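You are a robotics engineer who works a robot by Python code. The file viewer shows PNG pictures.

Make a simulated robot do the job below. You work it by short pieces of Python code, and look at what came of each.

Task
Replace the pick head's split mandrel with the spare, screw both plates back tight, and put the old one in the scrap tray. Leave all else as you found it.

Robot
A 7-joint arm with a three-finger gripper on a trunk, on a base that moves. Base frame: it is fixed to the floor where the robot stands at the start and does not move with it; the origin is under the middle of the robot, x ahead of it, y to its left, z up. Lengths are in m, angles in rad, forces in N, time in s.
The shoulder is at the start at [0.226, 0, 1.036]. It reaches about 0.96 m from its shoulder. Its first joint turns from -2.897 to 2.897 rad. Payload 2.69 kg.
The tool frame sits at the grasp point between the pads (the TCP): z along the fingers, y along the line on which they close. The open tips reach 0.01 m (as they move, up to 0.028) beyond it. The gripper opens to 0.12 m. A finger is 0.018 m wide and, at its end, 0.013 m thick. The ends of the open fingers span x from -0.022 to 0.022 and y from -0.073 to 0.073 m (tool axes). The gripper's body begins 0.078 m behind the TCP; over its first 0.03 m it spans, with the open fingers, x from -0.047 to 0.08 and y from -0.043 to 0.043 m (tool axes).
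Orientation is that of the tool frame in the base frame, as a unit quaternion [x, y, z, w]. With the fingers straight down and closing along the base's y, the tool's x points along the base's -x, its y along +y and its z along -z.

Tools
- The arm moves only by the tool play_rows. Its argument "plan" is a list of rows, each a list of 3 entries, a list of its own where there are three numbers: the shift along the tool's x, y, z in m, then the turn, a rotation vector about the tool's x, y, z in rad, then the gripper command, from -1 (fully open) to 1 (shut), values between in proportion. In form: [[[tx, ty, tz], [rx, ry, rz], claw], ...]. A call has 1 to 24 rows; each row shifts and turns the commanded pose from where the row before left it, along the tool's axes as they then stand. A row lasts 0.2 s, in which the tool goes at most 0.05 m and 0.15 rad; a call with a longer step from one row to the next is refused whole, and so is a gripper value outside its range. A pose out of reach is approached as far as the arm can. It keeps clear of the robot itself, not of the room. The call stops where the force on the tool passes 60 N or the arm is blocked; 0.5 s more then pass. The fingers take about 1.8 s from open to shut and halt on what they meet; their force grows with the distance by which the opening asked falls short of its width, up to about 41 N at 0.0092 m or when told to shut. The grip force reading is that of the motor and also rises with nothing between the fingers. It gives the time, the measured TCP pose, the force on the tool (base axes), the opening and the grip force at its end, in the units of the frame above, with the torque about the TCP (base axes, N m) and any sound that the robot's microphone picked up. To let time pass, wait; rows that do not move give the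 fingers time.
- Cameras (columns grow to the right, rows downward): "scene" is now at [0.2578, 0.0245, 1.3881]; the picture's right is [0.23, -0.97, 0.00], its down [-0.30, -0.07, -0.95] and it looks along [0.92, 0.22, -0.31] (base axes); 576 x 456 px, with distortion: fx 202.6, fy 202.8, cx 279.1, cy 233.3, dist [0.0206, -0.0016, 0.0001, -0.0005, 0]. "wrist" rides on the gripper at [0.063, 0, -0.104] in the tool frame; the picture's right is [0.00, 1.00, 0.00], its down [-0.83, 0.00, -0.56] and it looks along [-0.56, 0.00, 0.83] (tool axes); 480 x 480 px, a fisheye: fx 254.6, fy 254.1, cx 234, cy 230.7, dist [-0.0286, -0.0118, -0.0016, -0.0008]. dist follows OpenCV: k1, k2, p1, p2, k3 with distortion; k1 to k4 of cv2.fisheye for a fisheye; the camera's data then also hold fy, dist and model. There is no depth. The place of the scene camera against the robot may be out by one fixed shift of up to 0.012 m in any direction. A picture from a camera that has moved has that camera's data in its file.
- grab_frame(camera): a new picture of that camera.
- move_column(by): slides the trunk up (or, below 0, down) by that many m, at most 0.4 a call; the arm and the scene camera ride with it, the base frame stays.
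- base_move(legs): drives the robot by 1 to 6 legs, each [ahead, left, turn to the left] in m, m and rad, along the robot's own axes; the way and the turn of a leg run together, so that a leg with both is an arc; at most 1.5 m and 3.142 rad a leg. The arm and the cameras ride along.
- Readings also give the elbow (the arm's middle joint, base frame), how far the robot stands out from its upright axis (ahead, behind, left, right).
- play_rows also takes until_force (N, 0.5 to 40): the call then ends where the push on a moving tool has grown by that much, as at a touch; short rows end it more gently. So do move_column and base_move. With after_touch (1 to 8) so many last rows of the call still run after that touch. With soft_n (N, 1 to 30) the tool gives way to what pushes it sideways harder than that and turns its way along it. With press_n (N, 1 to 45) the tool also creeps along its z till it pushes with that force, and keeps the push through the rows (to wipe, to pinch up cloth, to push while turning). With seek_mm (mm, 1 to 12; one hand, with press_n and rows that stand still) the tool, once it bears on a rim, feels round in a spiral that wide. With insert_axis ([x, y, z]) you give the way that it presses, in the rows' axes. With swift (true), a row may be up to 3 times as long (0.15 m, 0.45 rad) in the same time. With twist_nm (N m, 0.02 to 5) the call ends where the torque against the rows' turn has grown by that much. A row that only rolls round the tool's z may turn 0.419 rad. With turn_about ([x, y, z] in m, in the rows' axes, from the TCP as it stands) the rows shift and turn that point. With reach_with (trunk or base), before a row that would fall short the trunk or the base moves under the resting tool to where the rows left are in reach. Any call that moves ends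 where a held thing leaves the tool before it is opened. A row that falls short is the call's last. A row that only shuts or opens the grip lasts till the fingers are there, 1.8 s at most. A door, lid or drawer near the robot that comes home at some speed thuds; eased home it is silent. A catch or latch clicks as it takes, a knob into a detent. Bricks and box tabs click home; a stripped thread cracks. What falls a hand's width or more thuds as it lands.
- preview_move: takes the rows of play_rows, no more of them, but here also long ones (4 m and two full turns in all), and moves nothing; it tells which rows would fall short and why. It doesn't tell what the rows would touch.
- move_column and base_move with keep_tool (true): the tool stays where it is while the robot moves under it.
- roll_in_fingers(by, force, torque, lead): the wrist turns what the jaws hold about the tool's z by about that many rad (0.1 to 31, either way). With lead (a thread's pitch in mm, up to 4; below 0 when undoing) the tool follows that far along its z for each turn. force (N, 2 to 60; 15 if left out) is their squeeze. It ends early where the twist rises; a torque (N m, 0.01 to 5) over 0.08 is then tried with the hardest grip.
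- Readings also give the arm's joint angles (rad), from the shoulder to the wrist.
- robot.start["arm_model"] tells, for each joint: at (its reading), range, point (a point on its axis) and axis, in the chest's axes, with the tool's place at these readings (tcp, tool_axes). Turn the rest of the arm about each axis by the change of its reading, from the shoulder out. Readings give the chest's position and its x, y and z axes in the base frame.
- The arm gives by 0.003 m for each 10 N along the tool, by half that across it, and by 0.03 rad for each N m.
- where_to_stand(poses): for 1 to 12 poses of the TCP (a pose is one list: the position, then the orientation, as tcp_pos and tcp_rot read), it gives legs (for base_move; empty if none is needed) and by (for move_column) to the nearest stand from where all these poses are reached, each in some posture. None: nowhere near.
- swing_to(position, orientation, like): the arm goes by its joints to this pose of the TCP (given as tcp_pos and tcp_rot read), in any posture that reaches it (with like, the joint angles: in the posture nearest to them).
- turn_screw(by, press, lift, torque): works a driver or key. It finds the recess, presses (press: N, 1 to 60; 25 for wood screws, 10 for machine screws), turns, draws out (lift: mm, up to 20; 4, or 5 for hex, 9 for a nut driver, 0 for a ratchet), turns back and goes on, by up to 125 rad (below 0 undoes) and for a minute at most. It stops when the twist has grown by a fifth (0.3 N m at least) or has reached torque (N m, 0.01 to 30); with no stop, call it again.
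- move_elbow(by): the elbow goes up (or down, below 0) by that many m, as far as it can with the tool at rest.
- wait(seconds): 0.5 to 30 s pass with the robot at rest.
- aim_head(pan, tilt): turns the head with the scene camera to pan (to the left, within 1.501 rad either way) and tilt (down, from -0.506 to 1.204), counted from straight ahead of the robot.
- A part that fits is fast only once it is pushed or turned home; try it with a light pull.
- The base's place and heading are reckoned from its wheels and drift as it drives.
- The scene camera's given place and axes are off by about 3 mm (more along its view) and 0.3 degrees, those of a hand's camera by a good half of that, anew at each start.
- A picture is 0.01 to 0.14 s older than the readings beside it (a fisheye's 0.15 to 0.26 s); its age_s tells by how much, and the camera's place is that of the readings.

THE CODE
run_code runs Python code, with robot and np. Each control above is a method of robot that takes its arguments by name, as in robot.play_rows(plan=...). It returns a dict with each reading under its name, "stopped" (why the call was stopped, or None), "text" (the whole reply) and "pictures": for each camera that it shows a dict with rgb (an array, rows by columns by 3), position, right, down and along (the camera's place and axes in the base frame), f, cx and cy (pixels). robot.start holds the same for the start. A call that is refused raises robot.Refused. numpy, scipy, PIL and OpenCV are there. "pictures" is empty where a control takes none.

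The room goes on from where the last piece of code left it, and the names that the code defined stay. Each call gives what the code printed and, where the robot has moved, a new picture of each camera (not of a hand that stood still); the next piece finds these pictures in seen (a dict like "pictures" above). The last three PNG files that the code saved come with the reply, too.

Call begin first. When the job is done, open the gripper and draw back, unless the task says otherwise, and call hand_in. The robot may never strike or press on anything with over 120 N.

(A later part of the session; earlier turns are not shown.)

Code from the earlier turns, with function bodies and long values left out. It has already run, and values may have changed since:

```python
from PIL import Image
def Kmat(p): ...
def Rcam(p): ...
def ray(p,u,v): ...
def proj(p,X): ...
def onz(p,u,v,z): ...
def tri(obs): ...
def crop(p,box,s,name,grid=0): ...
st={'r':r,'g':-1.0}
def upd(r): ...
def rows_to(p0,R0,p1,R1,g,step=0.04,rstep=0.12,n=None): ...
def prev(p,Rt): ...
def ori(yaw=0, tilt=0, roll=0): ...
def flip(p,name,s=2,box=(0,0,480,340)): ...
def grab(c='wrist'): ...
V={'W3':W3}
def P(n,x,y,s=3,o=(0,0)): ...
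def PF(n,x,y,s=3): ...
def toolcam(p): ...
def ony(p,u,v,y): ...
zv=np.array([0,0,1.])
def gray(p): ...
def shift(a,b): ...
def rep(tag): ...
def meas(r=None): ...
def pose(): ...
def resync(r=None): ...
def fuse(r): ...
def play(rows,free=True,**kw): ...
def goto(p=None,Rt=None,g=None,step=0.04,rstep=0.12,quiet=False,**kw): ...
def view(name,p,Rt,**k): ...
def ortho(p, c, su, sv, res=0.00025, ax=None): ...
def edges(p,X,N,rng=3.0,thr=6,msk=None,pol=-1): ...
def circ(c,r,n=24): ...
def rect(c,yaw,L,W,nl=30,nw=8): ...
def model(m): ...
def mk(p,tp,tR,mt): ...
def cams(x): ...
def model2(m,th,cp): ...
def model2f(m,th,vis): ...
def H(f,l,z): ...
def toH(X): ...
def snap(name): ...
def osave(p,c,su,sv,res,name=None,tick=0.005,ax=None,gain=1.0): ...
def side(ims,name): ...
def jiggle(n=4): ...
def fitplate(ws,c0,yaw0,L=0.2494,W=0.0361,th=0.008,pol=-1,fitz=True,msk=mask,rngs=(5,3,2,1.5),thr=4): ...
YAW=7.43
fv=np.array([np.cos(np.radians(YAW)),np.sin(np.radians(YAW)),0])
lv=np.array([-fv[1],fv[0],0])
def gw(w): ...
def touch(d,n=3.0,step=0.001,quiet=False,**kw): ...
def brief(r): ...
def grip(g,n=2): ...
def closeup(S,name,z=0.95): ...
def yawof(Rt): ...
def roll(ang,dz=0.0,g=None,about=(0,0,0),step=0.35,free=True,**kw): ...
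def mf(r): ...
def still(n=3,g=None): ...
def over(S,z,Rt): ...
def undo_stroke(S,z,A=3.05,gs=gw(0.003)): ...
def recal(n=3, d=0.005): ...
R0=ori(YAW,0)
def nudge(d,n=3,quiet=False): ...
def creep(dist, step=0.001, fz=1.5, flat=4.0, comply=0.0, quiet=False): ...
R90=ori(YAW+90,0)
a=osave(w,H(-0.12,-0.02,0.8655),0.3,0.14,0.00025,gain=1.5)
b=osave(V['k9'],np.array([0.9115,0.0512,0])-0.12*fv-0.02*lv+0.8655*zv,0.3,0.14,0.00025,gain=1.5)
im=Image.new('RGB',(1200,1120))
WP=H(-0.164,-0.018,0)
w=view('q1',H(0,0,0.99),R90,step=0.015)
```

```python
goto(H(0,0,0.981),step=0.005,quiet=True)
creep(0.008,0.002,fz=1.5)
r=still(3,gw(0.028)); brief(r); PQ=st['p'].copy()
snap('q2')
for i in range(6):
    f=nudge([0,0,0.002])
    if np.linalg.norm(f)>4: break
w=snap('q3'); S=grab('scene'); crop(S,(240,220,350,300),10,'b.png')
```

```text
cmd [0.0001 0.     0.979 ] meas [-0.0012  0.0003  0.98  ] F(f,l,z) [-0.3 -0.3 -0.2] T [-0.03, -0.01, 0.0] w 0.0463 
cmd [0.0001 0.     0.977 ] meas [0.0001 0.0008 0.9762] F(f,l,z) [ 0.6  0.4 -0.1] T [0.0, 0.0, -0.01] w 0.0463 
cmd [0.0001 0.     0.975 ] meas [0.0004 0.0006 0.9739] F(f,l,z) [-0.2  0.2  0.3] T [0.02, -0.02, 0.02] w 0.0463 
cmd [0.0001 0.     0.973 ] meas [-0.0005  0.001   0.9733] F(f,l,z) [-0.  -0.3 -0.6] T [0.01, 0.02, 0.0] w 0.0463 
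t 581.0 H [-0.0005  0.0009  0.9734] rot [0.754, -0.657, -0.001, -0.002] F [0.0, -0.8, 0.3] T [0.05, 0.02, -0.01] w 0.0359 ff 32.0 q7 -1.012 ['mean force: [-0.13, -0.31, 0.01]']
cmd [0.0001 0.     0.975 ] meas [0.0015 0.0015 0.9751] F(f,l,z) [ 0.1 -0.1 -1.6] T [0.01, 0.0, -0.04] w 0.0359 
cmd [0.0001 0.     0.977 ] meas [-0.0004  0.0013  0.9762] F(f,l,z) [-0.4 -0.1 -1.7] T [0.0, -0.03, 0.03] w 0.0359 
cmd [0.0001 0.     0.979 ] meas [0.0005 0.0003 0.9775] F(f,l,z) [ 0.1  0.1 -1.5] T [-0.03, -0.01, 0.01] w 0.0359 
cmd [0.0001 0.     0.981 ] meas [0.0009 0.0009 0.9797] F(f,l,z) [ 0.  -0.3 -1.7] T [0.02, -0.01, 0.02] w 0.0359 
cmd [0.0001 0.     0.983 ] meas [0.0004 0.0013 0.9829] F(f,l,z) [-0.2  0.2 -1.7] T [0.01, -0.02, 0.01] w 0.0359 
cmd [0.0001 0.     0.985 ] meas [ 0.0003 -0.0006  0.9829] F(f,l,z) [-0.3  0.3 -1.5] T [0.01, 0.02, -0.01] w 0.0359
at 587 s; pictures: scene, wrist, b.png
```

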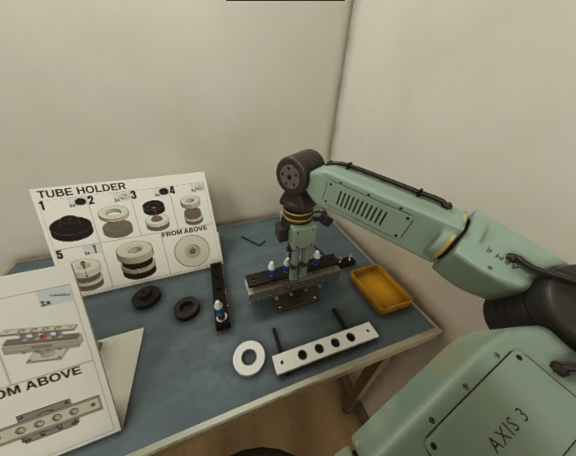

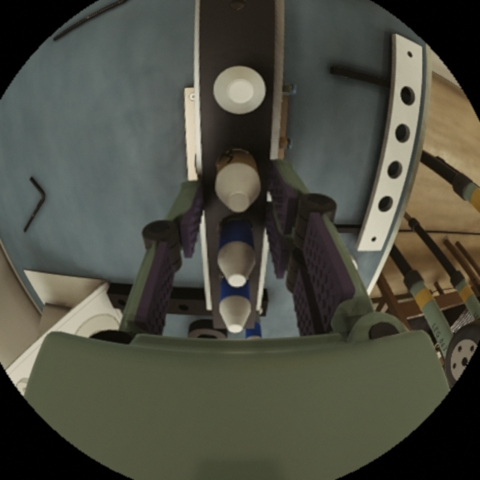

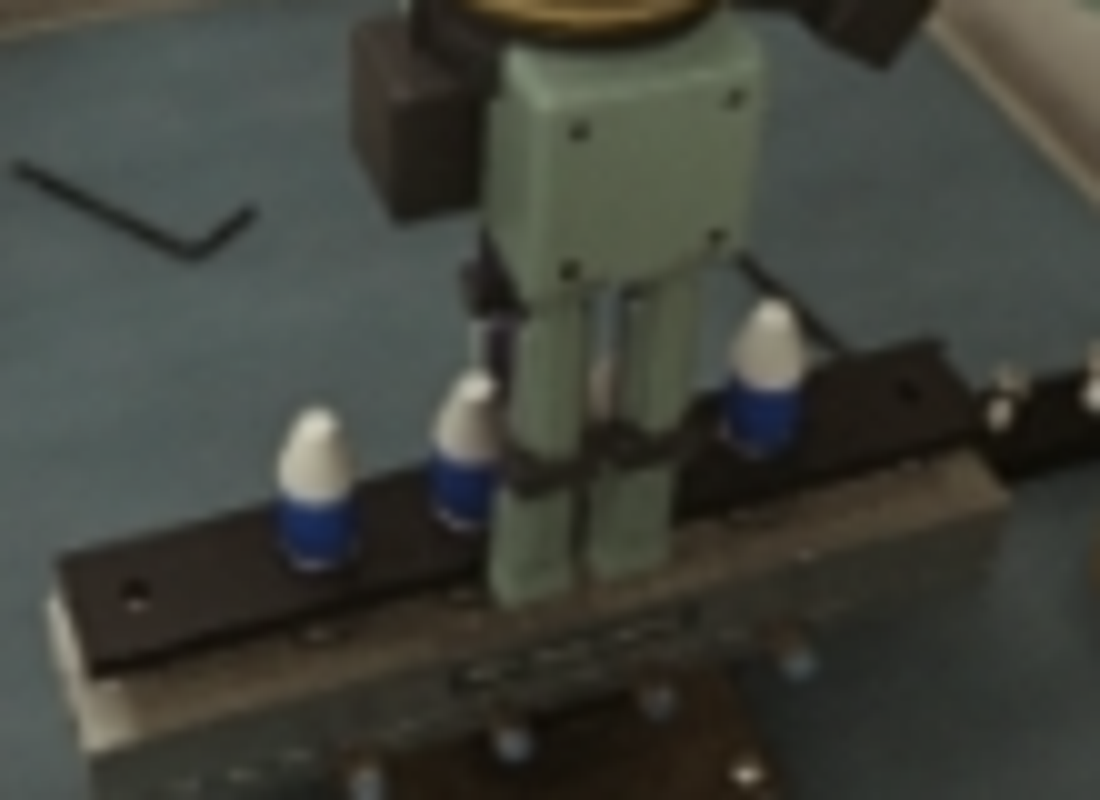

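```python
for i in range(11):
    f=nudge([0,0,0.003 if i<8 else 0.005],2)
    if np.linalg.norm(f)>4: raise SystemExit
goto(H(0,0,1.055),step=0.008)
w=snap('q4'); S=grab('scene'); crop(S,(240,220,350,300),10,'b.png')
```

```text
cmd [0.0001 0.     0.988 ] meas [0.0019 0.0003 0.988 ] F(f,l,z) [-0.2  0.  -1.3] T [0.0, -0.01, -0.02] w 0.0359 
cmd [0.0001 0.     0.991 ] meas [0.0005 0.0003 0.9896] F(f,l,z) [-0.4 -0.3 -1.8] T [0.0, 0.04, -0.01] w 0.0359 
cmd [0.0001 0.     0.994 ] meas [0.0018 0.0005 0.993 ] F(f,l,z) [ 0.   0.1 -1.5] T [0.01, -0.01, -0.04] w 0.0359 
cmd [0.0001 0.     0.997 ] meas [0.0017 0.0012 0.9961] F(f,l,z) [-0.1  0.7 -1.3] T [-0.03, 0.03, -0.01] w 0.0359 
cmd [0.0001 0.     1.    ] meas [0.0004 0.0002 0.9987] F(f,l,z) [-0.5 -0.1 -1.8] T [0.02, 0.01, 0.01] w 0.0359 
cmd [0.0001 0.     1.003 ] meas [-0.     -0.0003  1.0039] F(f,l,z) [-0.5 -0.1 -1.6] T [0.04, 0.01, -0.04] w 0.0359 
cmd [0.0001 0.     1.006 ] meas [0.0013 0.0001 1.0046] F(f,l,z) [-0.2  0.2 -1.2] T [0.02, 0.01, -0.02] w 0.0359 
cmd [0.0001 0.     1.009 ] meas [0.0024 0.0008 1.0078] F(f,l,z) [-0.4 -0.2 -1.6] T [0.02, 0.01, -0.01] w 0.0359 
cmd [0.0001 0.     1.014 ] meas [0.001  0.0007 1.0129] F(f,l,z) [ 0.3  0.2 -1.3] T [-0.02, 0.01, -0.02] w 0.0359 
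cmd [0.0001 0.     1.019 ] meas [0.0005 0.0003 1.0183] F(f,l,z) [-0.2 -0.1 -1.7] T [0.02, 0.0, 0.0] w 0.0359 
cmd [0.0001 0.     1.024 ] meas [-0.0007 -0.      1.0231] F(f,l,z) [-0.   0.  -1.6] T [-0.01, 0.02, 0.02] w 0.0359 
t 596.4 H [0.0015 0.     1.0548] rot [0.754, -0.657, -0.001, -0.002] F [0.1, 0.2, -1.7] T [0.02, 0.0, -0.01] w 0.0359 ff 31.6 q7 -1.047 []
at 597 s; pictures: scene, wrist, b.png
```

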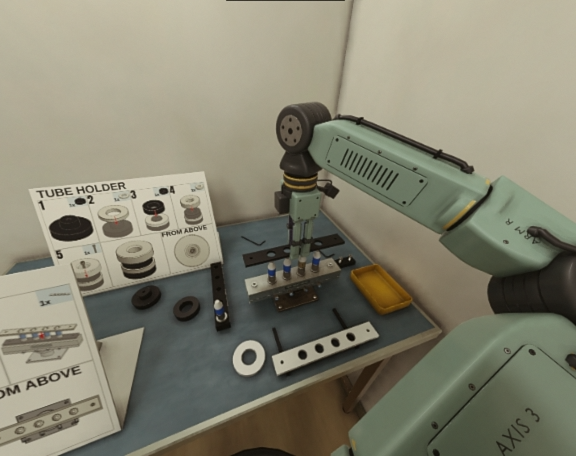

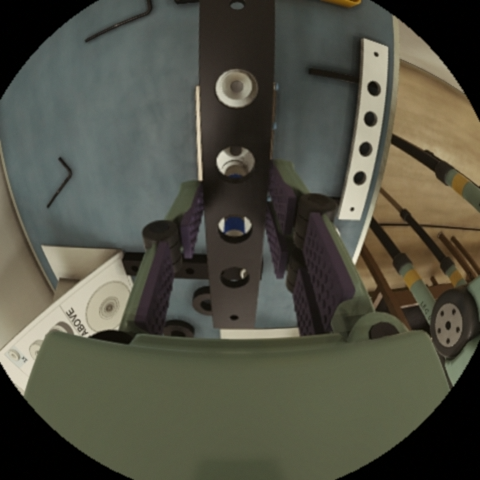

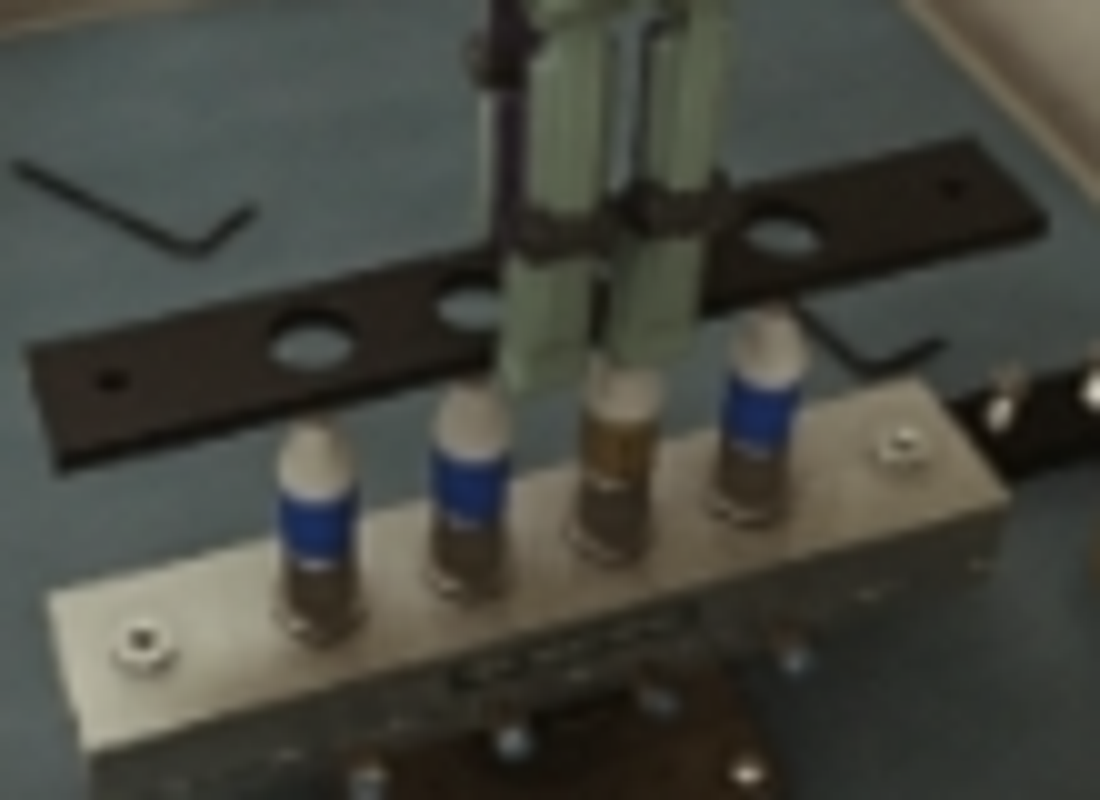

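```python
KP=H(-0.103,-0.018,0)
goto(KP+[0,0,1.055],step=0.02,quiet=True)
goto(KP+[0,0,0.95],step=0.02,quiet=True)
goto(KP+[0,0,0.904],step=0.012)
creep(0.014,0.001,fz=0.0)
nudge([0,0,0.0005],2); PK=st['p'].copy()
```

```text
t 601.3 H [-0.1031 -0.0178  0.9031] rot [0.754, -0.656, -0.001, -0.001] F [-0.3, 0.2, -3.0] T [-0.01, 0.01, -0.04] w 0.0359 ff 31.5 q7 -1.051 []
cmd [-0.103 -0.018  0.903] meas [-0.1032 -0.0172  0.9022] F(f,l,z) [ 0.1 -0.2 -1.6] T [-0.02, 0.0, 0.02] w 0.0359 
cmd [-0.103 -0.018  0.902] meas [-0.1038 -0.0165  0.9008] F(f,l,z) [ 0.1 -0.1 -1.6] T [0.01, -0.01, 0.04] w 0.0359 
cmd [-0.103 -0.018  0.901] meas [-0.1022 -0.0163  0.9001] F(f,l,z) [-0.1 -0.2 -2. ] T [0.02, 0.01, 0.03] w 0.0359 
cmd [-0.103 -0.018  0.9  ] meas [-0.1022 -0.0169  0.8991] F(f,l,z) [ 0.2 -0.1 -1.6] T [0.01, 0.0, -0.02] w 0.0359 
cmd [-0.103 -0.018  0.899] meas [-0.1022 -0.017   0.8987] F(f,l,z) [-0.3 -0.1 -1.3] T [0.02, 0.0, 0.01] w 0.0359 
cmd [-0.103 -0.018  0.898] meas [-0.1021 -0.0164  0.898 ] F(f,l,z) [ 0.3 -0.  -1.7] T [0.0, -0.01, -0.04] w 0.0359 
cmd [-0.103 -0.018  0.897] meas [-0.1032 -0.0172  0.8965] F(f,l,z) [-0.  -0.4 -1.2] T [-0.02, 0.03, -0.04] w 0.0359 
cmd [-0.103 -0.018  0.896] meas [-0.1032 -0.0172  0.8965] F(f,l,z) [-0.1  0.1  2.7] T [-0.01, 0.01, 0.0] w 0.0359 
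cmd [-0.103  -0.018   0.8965] meas [-0.1023 -0.0174  0.8973] F(f,l,z) [ 0.5 -0.  -0. ] T [0.0, 0.02, -0.01] w 0.0359
at 608 s; pictures: scene, wrist
```

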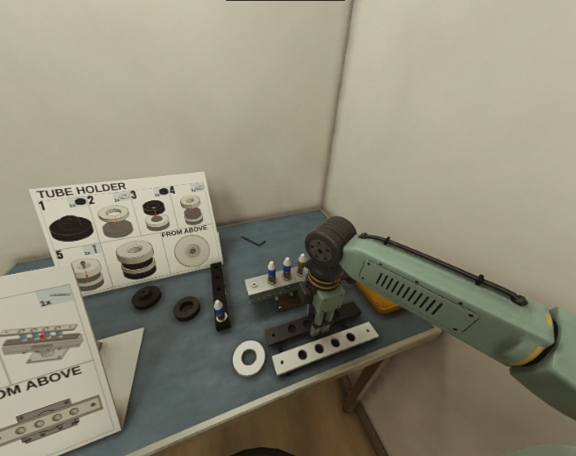

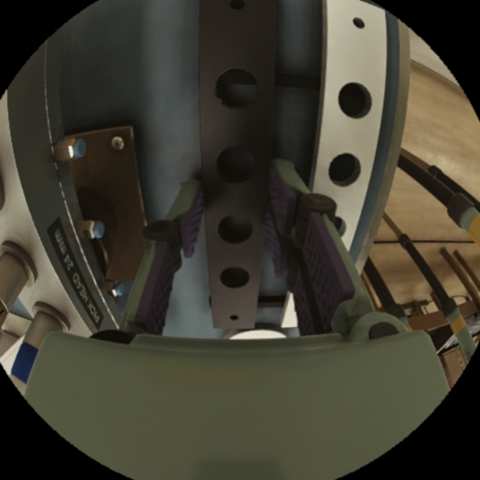

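```python
still(3,gw(0.044)); goto(KP+[0,0,0.95],step=0.015,quiet=True)
w=snap('q5')
goto(KP+[0,0,1.05],quiet=True)
goto(H(0,0.02,1.05),quiet=True); recal(2)
w=view('q6',H(0,0.043,1.0),R90,step=0.015)
osave(w,H(0,-0.04,0.9405),0.2,0.07,0.00014,'a.png',gain=1.1)
osave(w,H(0,-0.02,1.005),0.04,0.04,0.00006,'b.png',gain=1.0)
```

```text
at 616 s; pictures: scene, wrist, a.png, b.png
```

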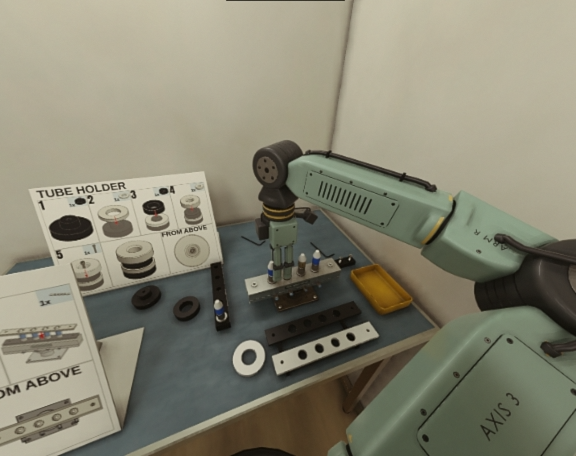

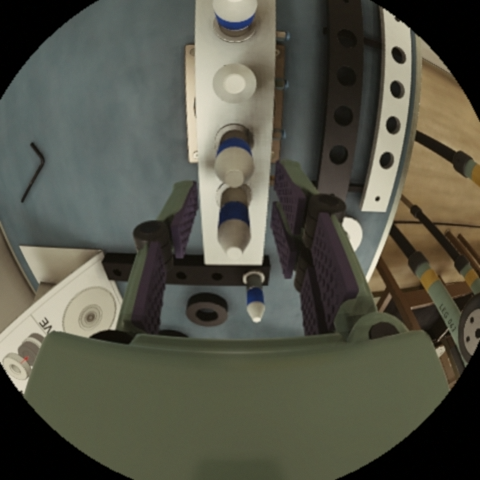

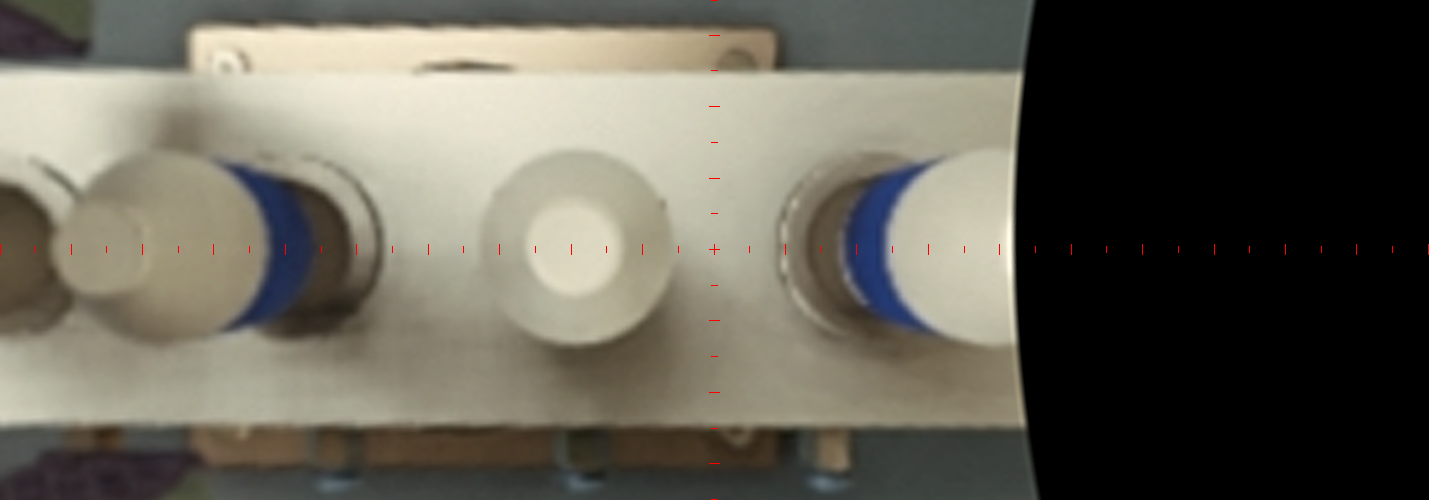

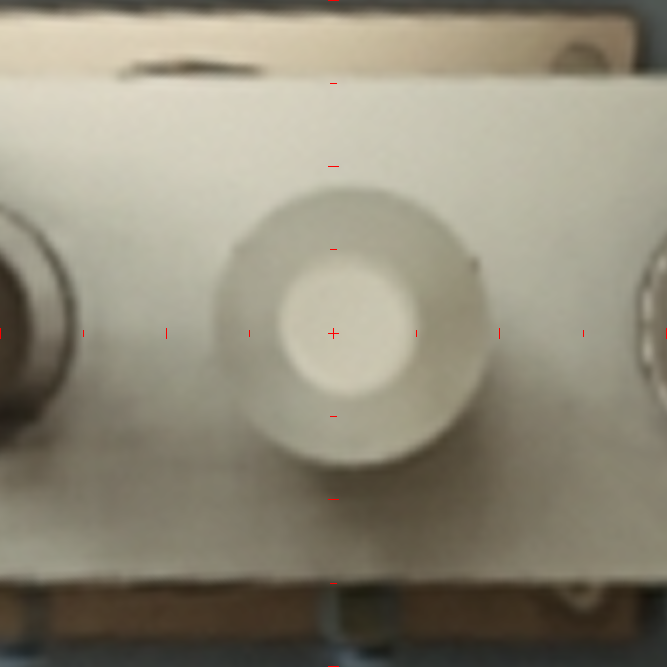

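```python
M2=H(0.0003,-0.0207,0)
goto(H(0,0.043,1.04),step=0.02,quiet=True)
goto(M2+0.0004*fv+[0,0,1.04],g=gw(0.03),quiet=True)
goto(M2+0.0004*fv+[0,0,0.985],step=0.012,quiet=True)
w=snap('m5'); crop(w,(170,110,310,290),6,'a.png',10)
r=still(3,gw(0.012)); brief(r); PM=st['p'].copy()
for i in range(8):
    f=nudge([0,0,0.002])
    if np.linalg.norm(f)>6: break
```

```text
t 621.2 H [ 0.0005 -0.0208  0.9854] rot [0.75, -0.661, 0.0, -0.001] F [-0.2, -0.4, 0.4] T [0.02, 0.03, -0.01] w 0.018 ff 23.4 q7 -1.059 ['mean force: [-0.05, -0.01, 0.11]']
cmd [ 0.0007 -0.0207  0.987 ] meas [ 0.0012 -0.0203  0.9876] F(f,l,z) [-0.1  0.2 -0.8] T [-0.02, 0.0, 0.01] w 0.018 
cmd [ 0.0007 -0.0207  0.989 ] meas [ 0.0017 -0.02    0.9895] F(f,l,z) [-0.1 -0.3 -0.4] T [0.02, 0.0, 0.0] w 0.018 
cmd [ 0.0007 -0.0207  0.991 ] meas [ 0.0009 -0.0205  0.9916] F(f,l,z) [-0.  -0.1 -0.5] T [0.0, 0.01, 0.01] w 0.018 
cmd [ 0.0007 -0.0207  0.993 ] meas [ 0.0018 -0.0209  0.9937] F(f,l,z) [ 0.1  0.1 -0.6] T [-0.02, 0.02, 0.01] w 0.018 
cmd [ 0.0007 -0.0207  0.995 ] meas [ 0.0013 -0.0207  0.9948] F(f,l,z) [-0.1  0.5 -0.6] T [-0.03, 0.01, 0.01] w 0.018 
cmd [ 0.0007 -0.0207  0.997 ] meas [ 0.0011 -0.0204  0.996 ] F(f,l,z) [ 0.3 -0.5 -0.7] T [0.01, 0.01, -0.03] w 0.018 
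cmd [ 0.0007 -0.0207  0.999 ] meas [ 0.0007 -0.0211  0.9987] F(f,l,z) [ 0.  -0.1 -0.3] T [0.0, -0.01, 0.01] w 0.018 
cmd [ 0.0007 -0.0207  1.001 ] meas [ 0.0011 -0.0202  1.001 ] F(f,l,z) [-0.   0.5 -0.8] T [-0.02, 0.01, 0.04] w 0.018
at 628 s; pictures: scene, wrist, a.png
```

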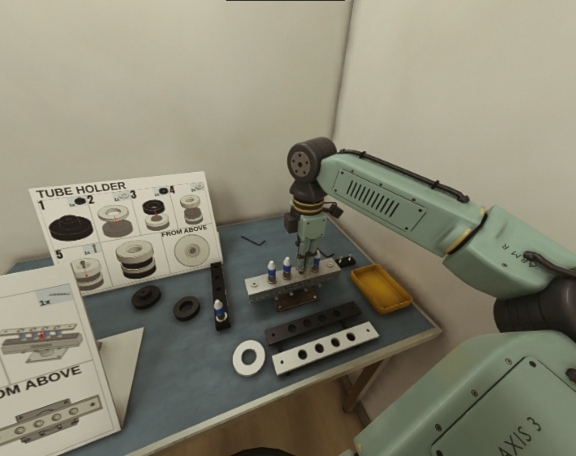

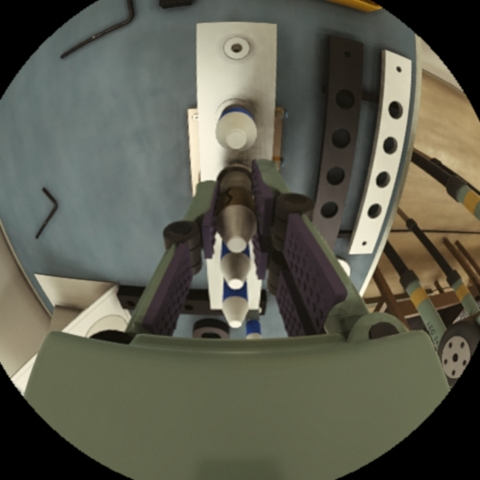

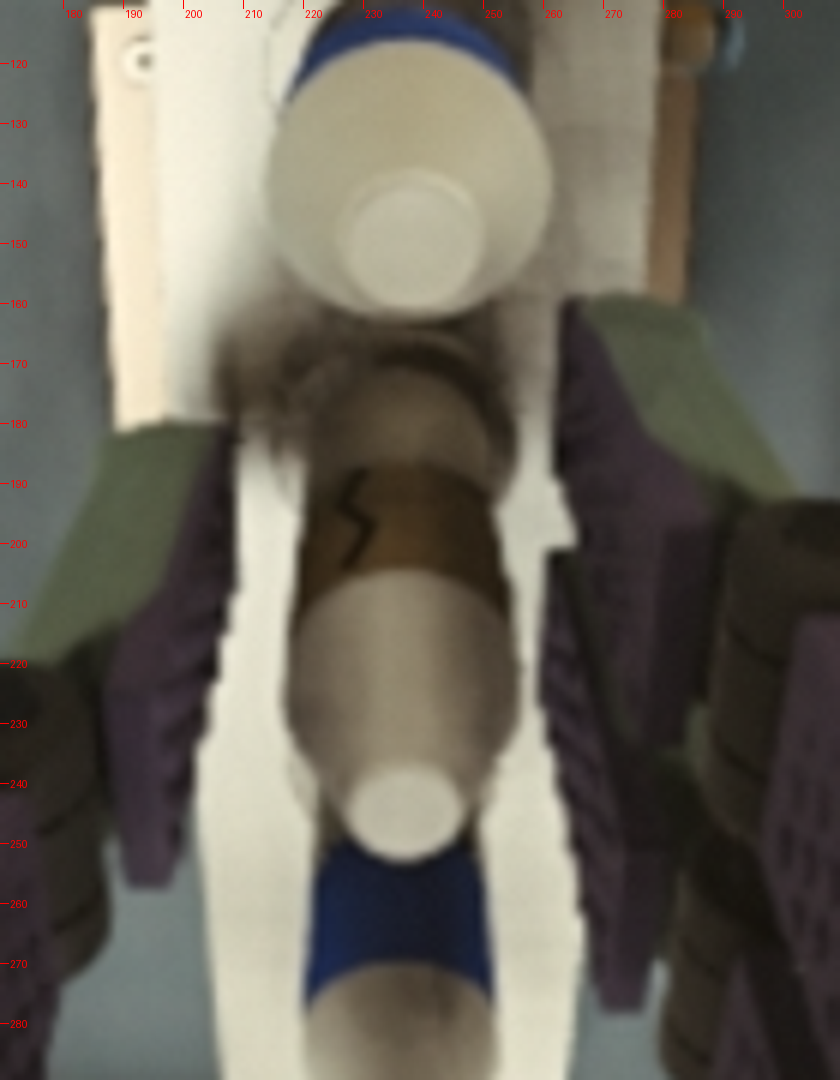

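```python
for i in range(4):
    f=nudge([0,0,0.004],2)
    if np.linalg.norm(f)>4: raise SystemExit
goto(st['p']*[1,1,0]+[0,0,1.045],step=0.008)
w=snap('m6'); crop(w,(170,90,310,270),6,'a.png',10)
S=grab('scene'); crop(S,(260,210,340,290),10,'b.png')
osave(V['b2'],H(-0.04,-0.24,0.885),0.16,0.2,0.0002,'c.png')
```

```text
cmd [ 0.0007 -0.0207  1.005 ] meas [ 0.0015 -0.0203  1.0059] F(f,l,z) [ 0.6  0.2 -0.5] T [-0.01, 0.03, -0.01] w 0.018 
cmd [ 0.0007 -0.0207  1.009 ] meas [ 0.0008 -0.0198  1.011 ] F(f,l,z) [ 0.4 -0.2 -0.6] T [0.04, 0.01, -0.03] w 0.018 
cmd [ 0.0007 -0.0207  1.013 ] meas [ 0.0008 -0.0214  1.014 ] F(f,l,z) [-0.1 -0.4 -1.1] T [-0.05, -0.02, -0.03] w 0.018 
cmd [ 0.0007 -0.0207  1.017 ] meas [ 0.0013 -0.0204  1.0172] F(f,l,z) [-0.4  0.  -0.4] T [0.01, 0.02, 0.03] w 0.018 
t 632.5 H [ 0.001  -0.0214  1.0458] rot [0.75, -0.661, 0.0, -0.001] F [-0.1, 0.2, -0.2] T [0.0, -0.02, 0.04] w 0.018 ff 23.8 q7 -1.089 []
at 633 s; pictures: scene, wrist, a.png, b.png, c.png
```

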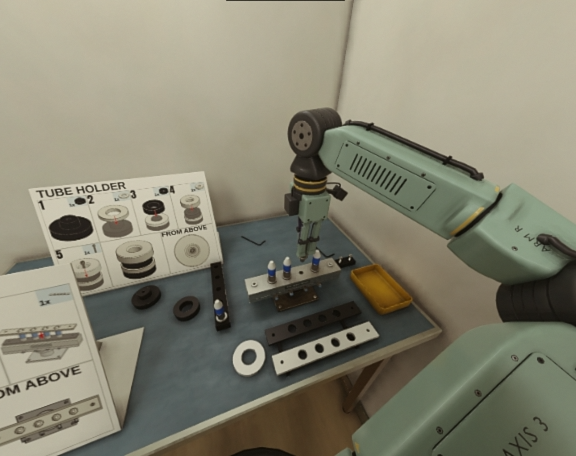

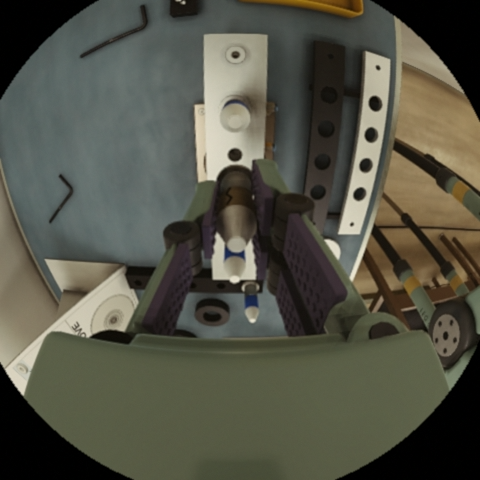

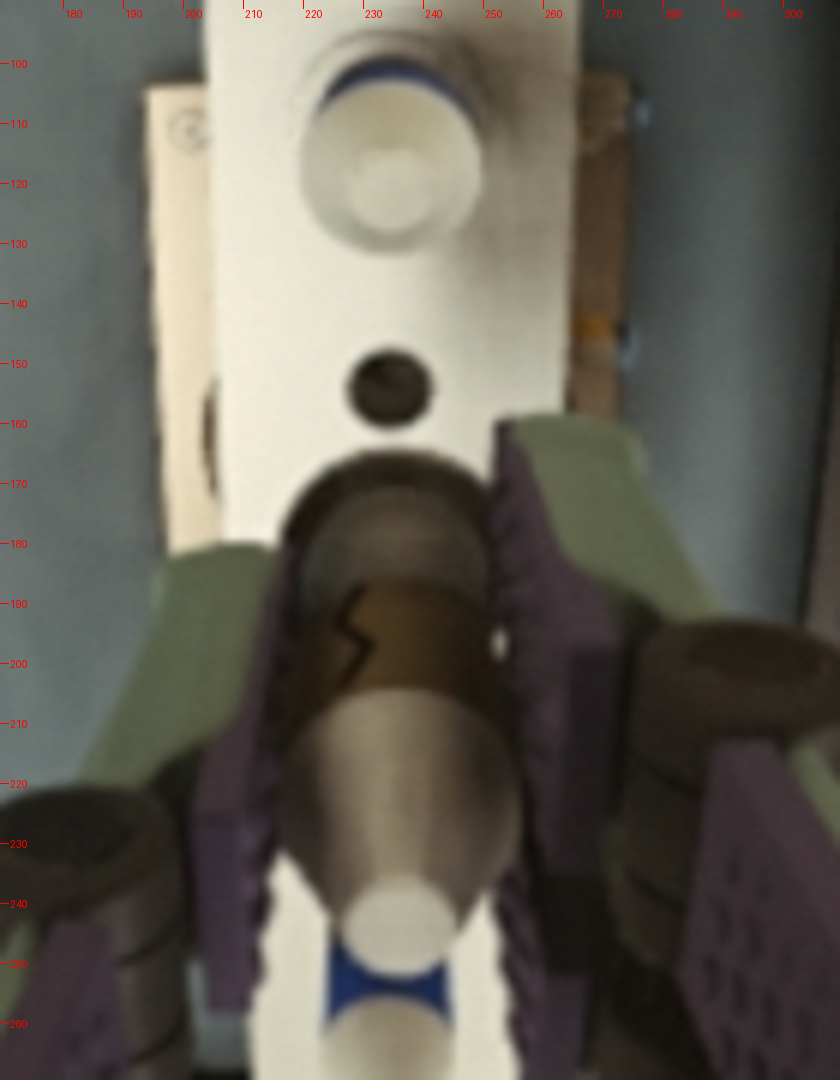

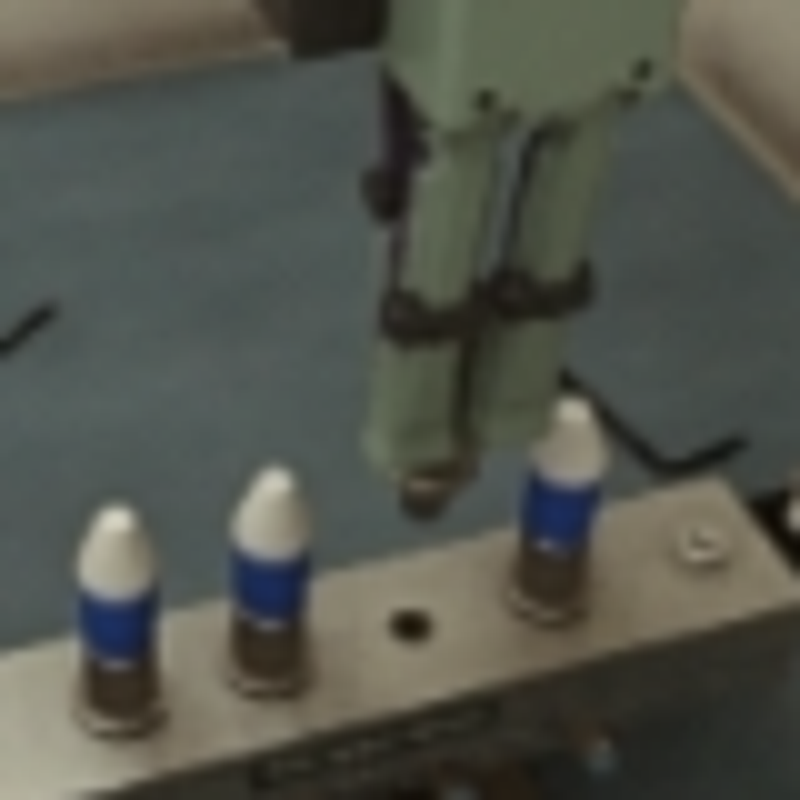

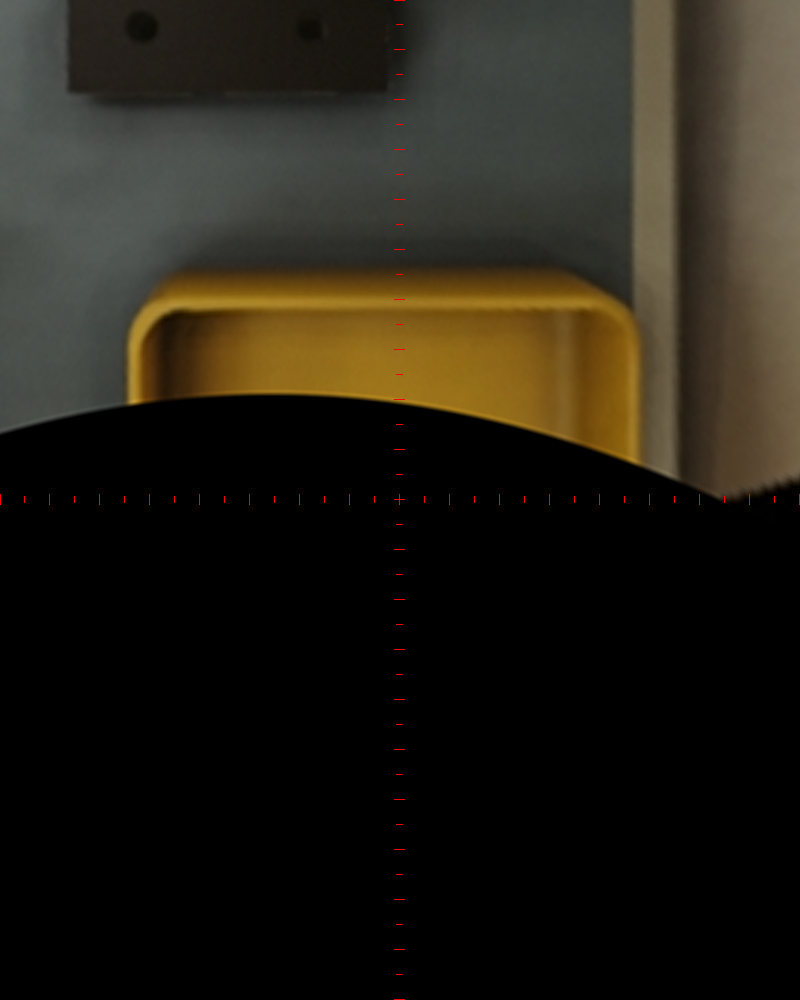

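```python
osave(w,H(0,-0.0207,0.9405),0.04,0.04,0.00006,'c.png')
goto(st['p']*[1,1,0]+[0,0,1.085],step=0.02,quiet=True)
goto(H(-0.04,-0.10,1.085),ori(YAW,0),step=0.02,quiet=True)
goto(H(-0.06,-0.215,1.04),ori(YAW,20),step=0.02); print(st['r']['elbow'],st['r']['stands out'])
w=snap('t1'); osave(w,H(-0.07,-0.235,0.885),0.16,0.2,0.00025,'a.png')
prev(H(-0.07,-0.222,0.91),ori(YAW,45))
```

```text
t 639.0 H [-0.0608 -0.2146  1.0398] rot [-0.063, 0.983, 0.01, 0.175] F [-0.8, 0.0, 0.0] T [-0.03, 0.0, 0.02] w 0.018 ff 23.5 q7 -0.04 []
[0.4729, -0.1732, 1.103] [0.608, 0.306, 0.306, 0.432]
every row is in reach
at 639 s; pictures: scene, wrist, c.png, a.png
```

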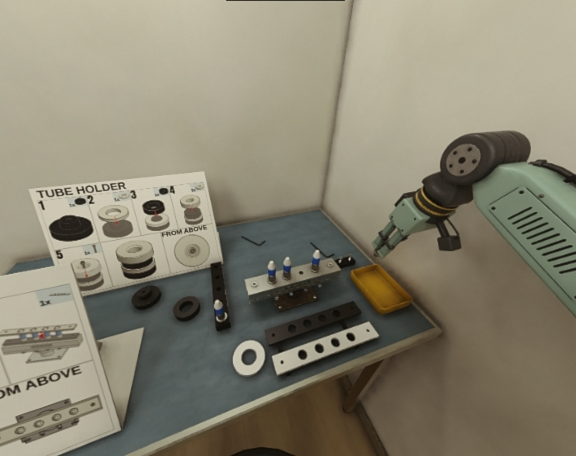

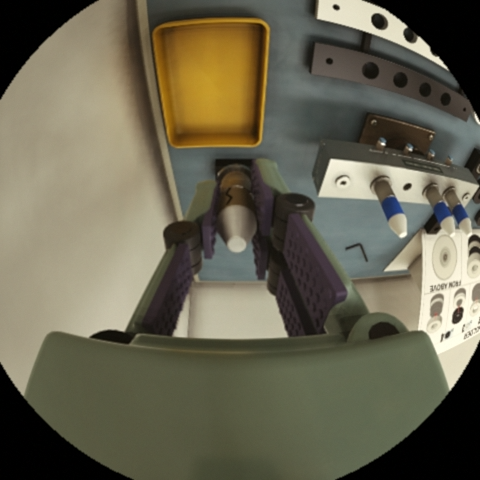

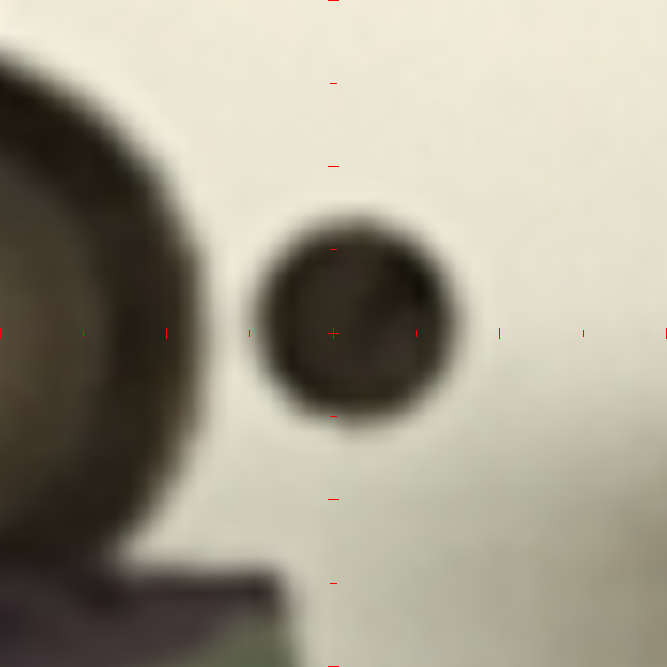

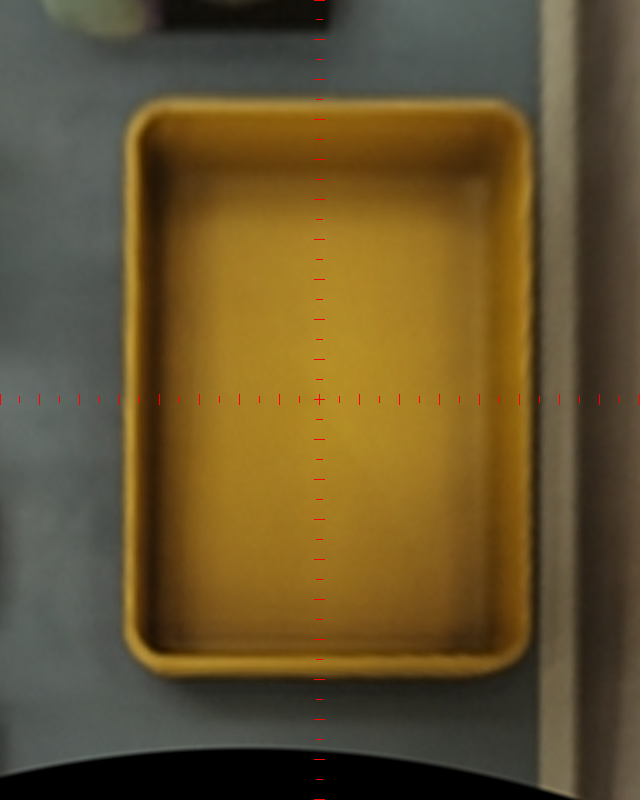

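```python
R45=ori(YAW,45)
goto(H(-0.066,-0.224,0.97),R45,step=0.02); print(st['r']['elbow'],st['r']['stands out'])
goto(H(-0.066,-0.224,0.925),step=0.012); print(st['r']['elbow'],st['r']['stands out'])
creep(0.028,0.0015,fz=0.7,quiet=True)
w=snap('t2'); S=grab('scene'); crop(S,(340,230,480,340),8,'b.png')
```

```text
t 640.6 H [-0.0673 -0.2244  0.9703] rot [-0.056, 0.921, 0.023, 0.384] F [0.4, -0.4, -1.1] T [0.03, -0.01, 0.01] w 0.018 ff 23.4 q7 -0.152 []
[0.3899, -0.1528, 0.9625] [0.609, 0.306, 0.306, 0.421]
t 642.5 H [-0.0667 -0.2242  0.9257] rot [-0.058, 0.922, 0.023, 0.382] F [-0.2, -0.6, 0.7] T [0.01, 0.01, 0.01] w 0.018 ff 23.5 q7 -0.188 []
[0.3862, -0.1438, 0.9365] [0.609, 0.306, 0.306, 0.422]
cmd [-0.0661 -0.224   0.91  ] meas [-0.0659 -0.2239  0.9112] F(f,l,z) [-0.1 -0.2  2.2] T [-0.01, -0.16, 0.01] w 0.018
at 651 s; pictures: scene, wrist, b.png
```

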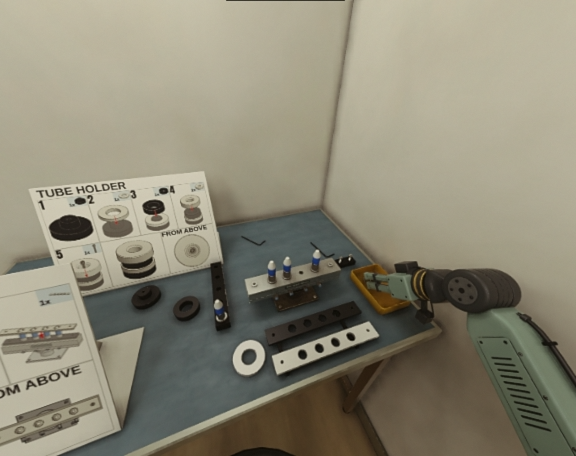

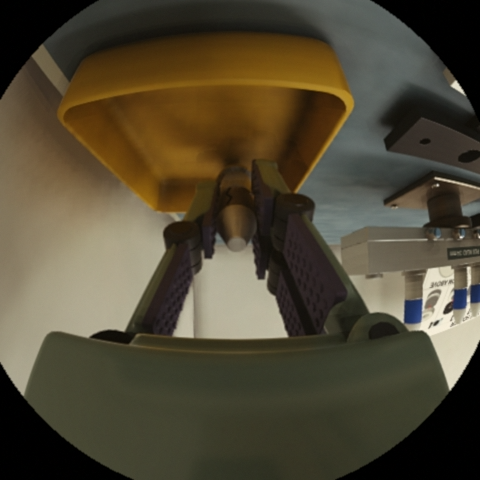

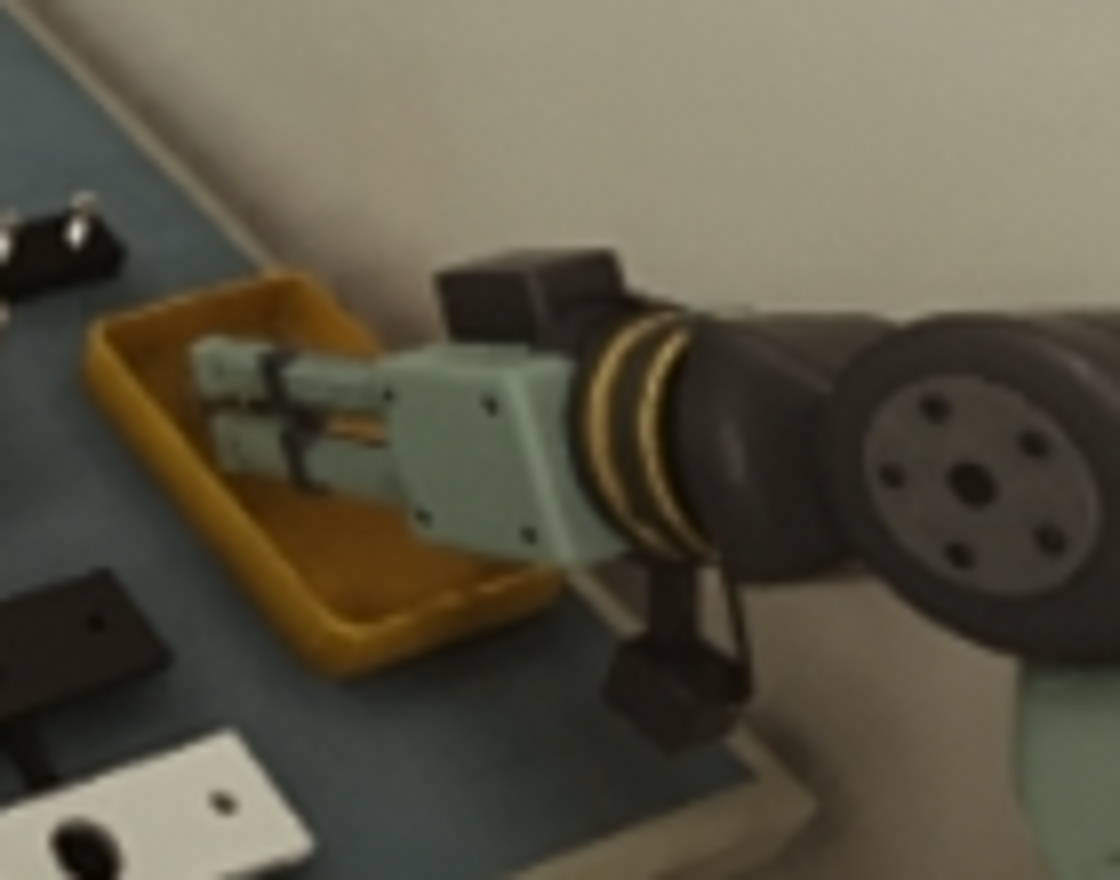

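```python
nudge([0,0,0.0005],1)
r=still(4,gw(0.032)); brief(r); r=upd(robot.wait(seconds=1.0)); brief(r)
w=snap('t3'); crop(w,(120,60,360,300),4,'a.png')
goto(H(-0.066,-0.224,0.98),step=0.015)
goto(H(-0.05,-0.2,1.05),ori(YAW,5),step=0.03); print(st['r']['elbow'])
w=snap('t4')
```

```text
cmd [-0.0661 -0.224   0.9105] meas [-0.066  -0.2238  0.9113] F(f,l,z) [ 0.7 -0.1  2. ] T [-0.01, -0.08, -0.01] w 0.018 
t 652.6 H [-0.066  -0.2238  0.9111] rot [-0.058, 0.921, 0.023, 0.383] F [0.1, -0.3, 0.4] T [-0.02, -0.03, -0.02] w 0.0324 ff 0.0 q7 -0.204 ['mean force: [0.46, 0.04, 0.15]']
t 653.6 H [-0.066  -0.2238  0.9111] rot [-0.058, 0.921, 0.023, 0.383] F [-0.3, 0.6, 0.5] T [0.02, 0.01, 0.0] w 0.0324 ff 0.0 q7 -0.204 ['mean force: [0.18, -0.39, -0.09]']
t 655.5 H [-0.067  -0.2229  0.9808] rot [-0.058, 0.922, 0.023, 0.383] F [0.3, 0.0, 0.8] T [0.0, -0.02, 0.0] w 0.0324 ff 0.0 q7 -0.147 []
t 657.3 H [-0.0511 -0.1985  1.0516] rot [-0.065, 0.997, 0.004, 0.045] F [-0.2, 0.0, -0.1] T [-0.01, 0.01, -0.01] w 0.0324 ff 0.0 q7 -0.014 []
[0.5272, -0.1634, 1.1565]
at 658 s; pictures: scene, wrist, a.png
```

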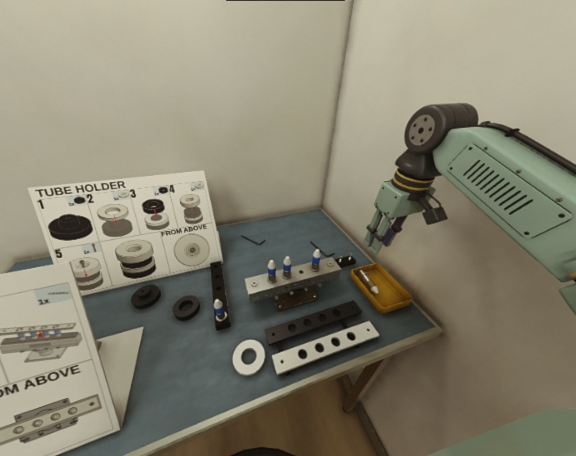

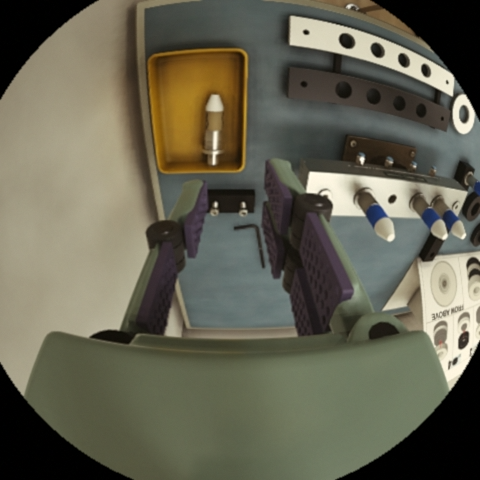

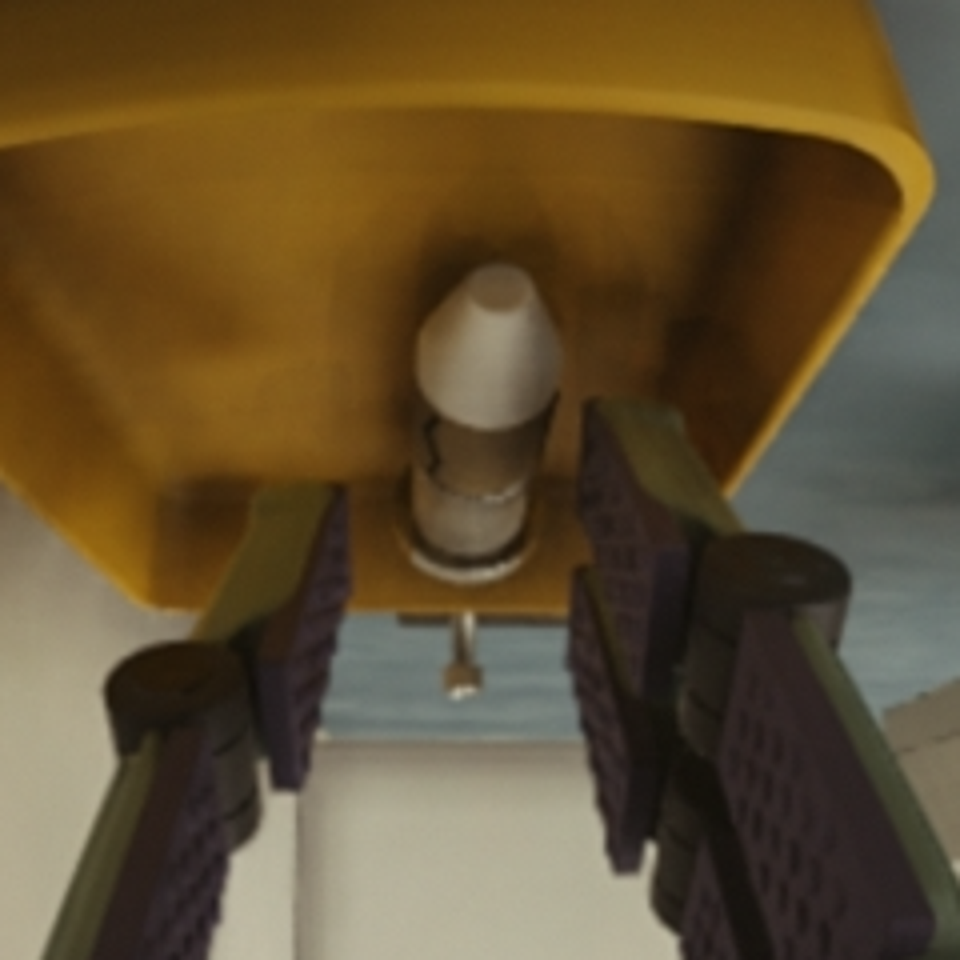

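```python
osave(w,H(-0.055,-0.224,0.874),0.05,0.11,0.00015,'c.png')
goto(H(-0.03,-0.1,1.07),R0,quiet=True)
goto(H(0.041,0.197,1.07),R0,g=gw(0.032),quiet=True); recal(3)
w1=view('sp1',H(0.041,0.197,0.97),R0,step=0.02)
goto(H(0.041,0.197,1.0),quiet=True)
w2=view('sp2',H(-0.023,0.197,0.995),R0,step=0.02)
side([osave(w1,H(-0.023,0.197,0.950),0.04,0.04,0.00006),osave(w2,H(-0.023,0.197,0.950),0.04,0.04,0.00006)],'a.png')
```

```text
at 669 s; pictures: scene, wrist, c.png, a.png
```

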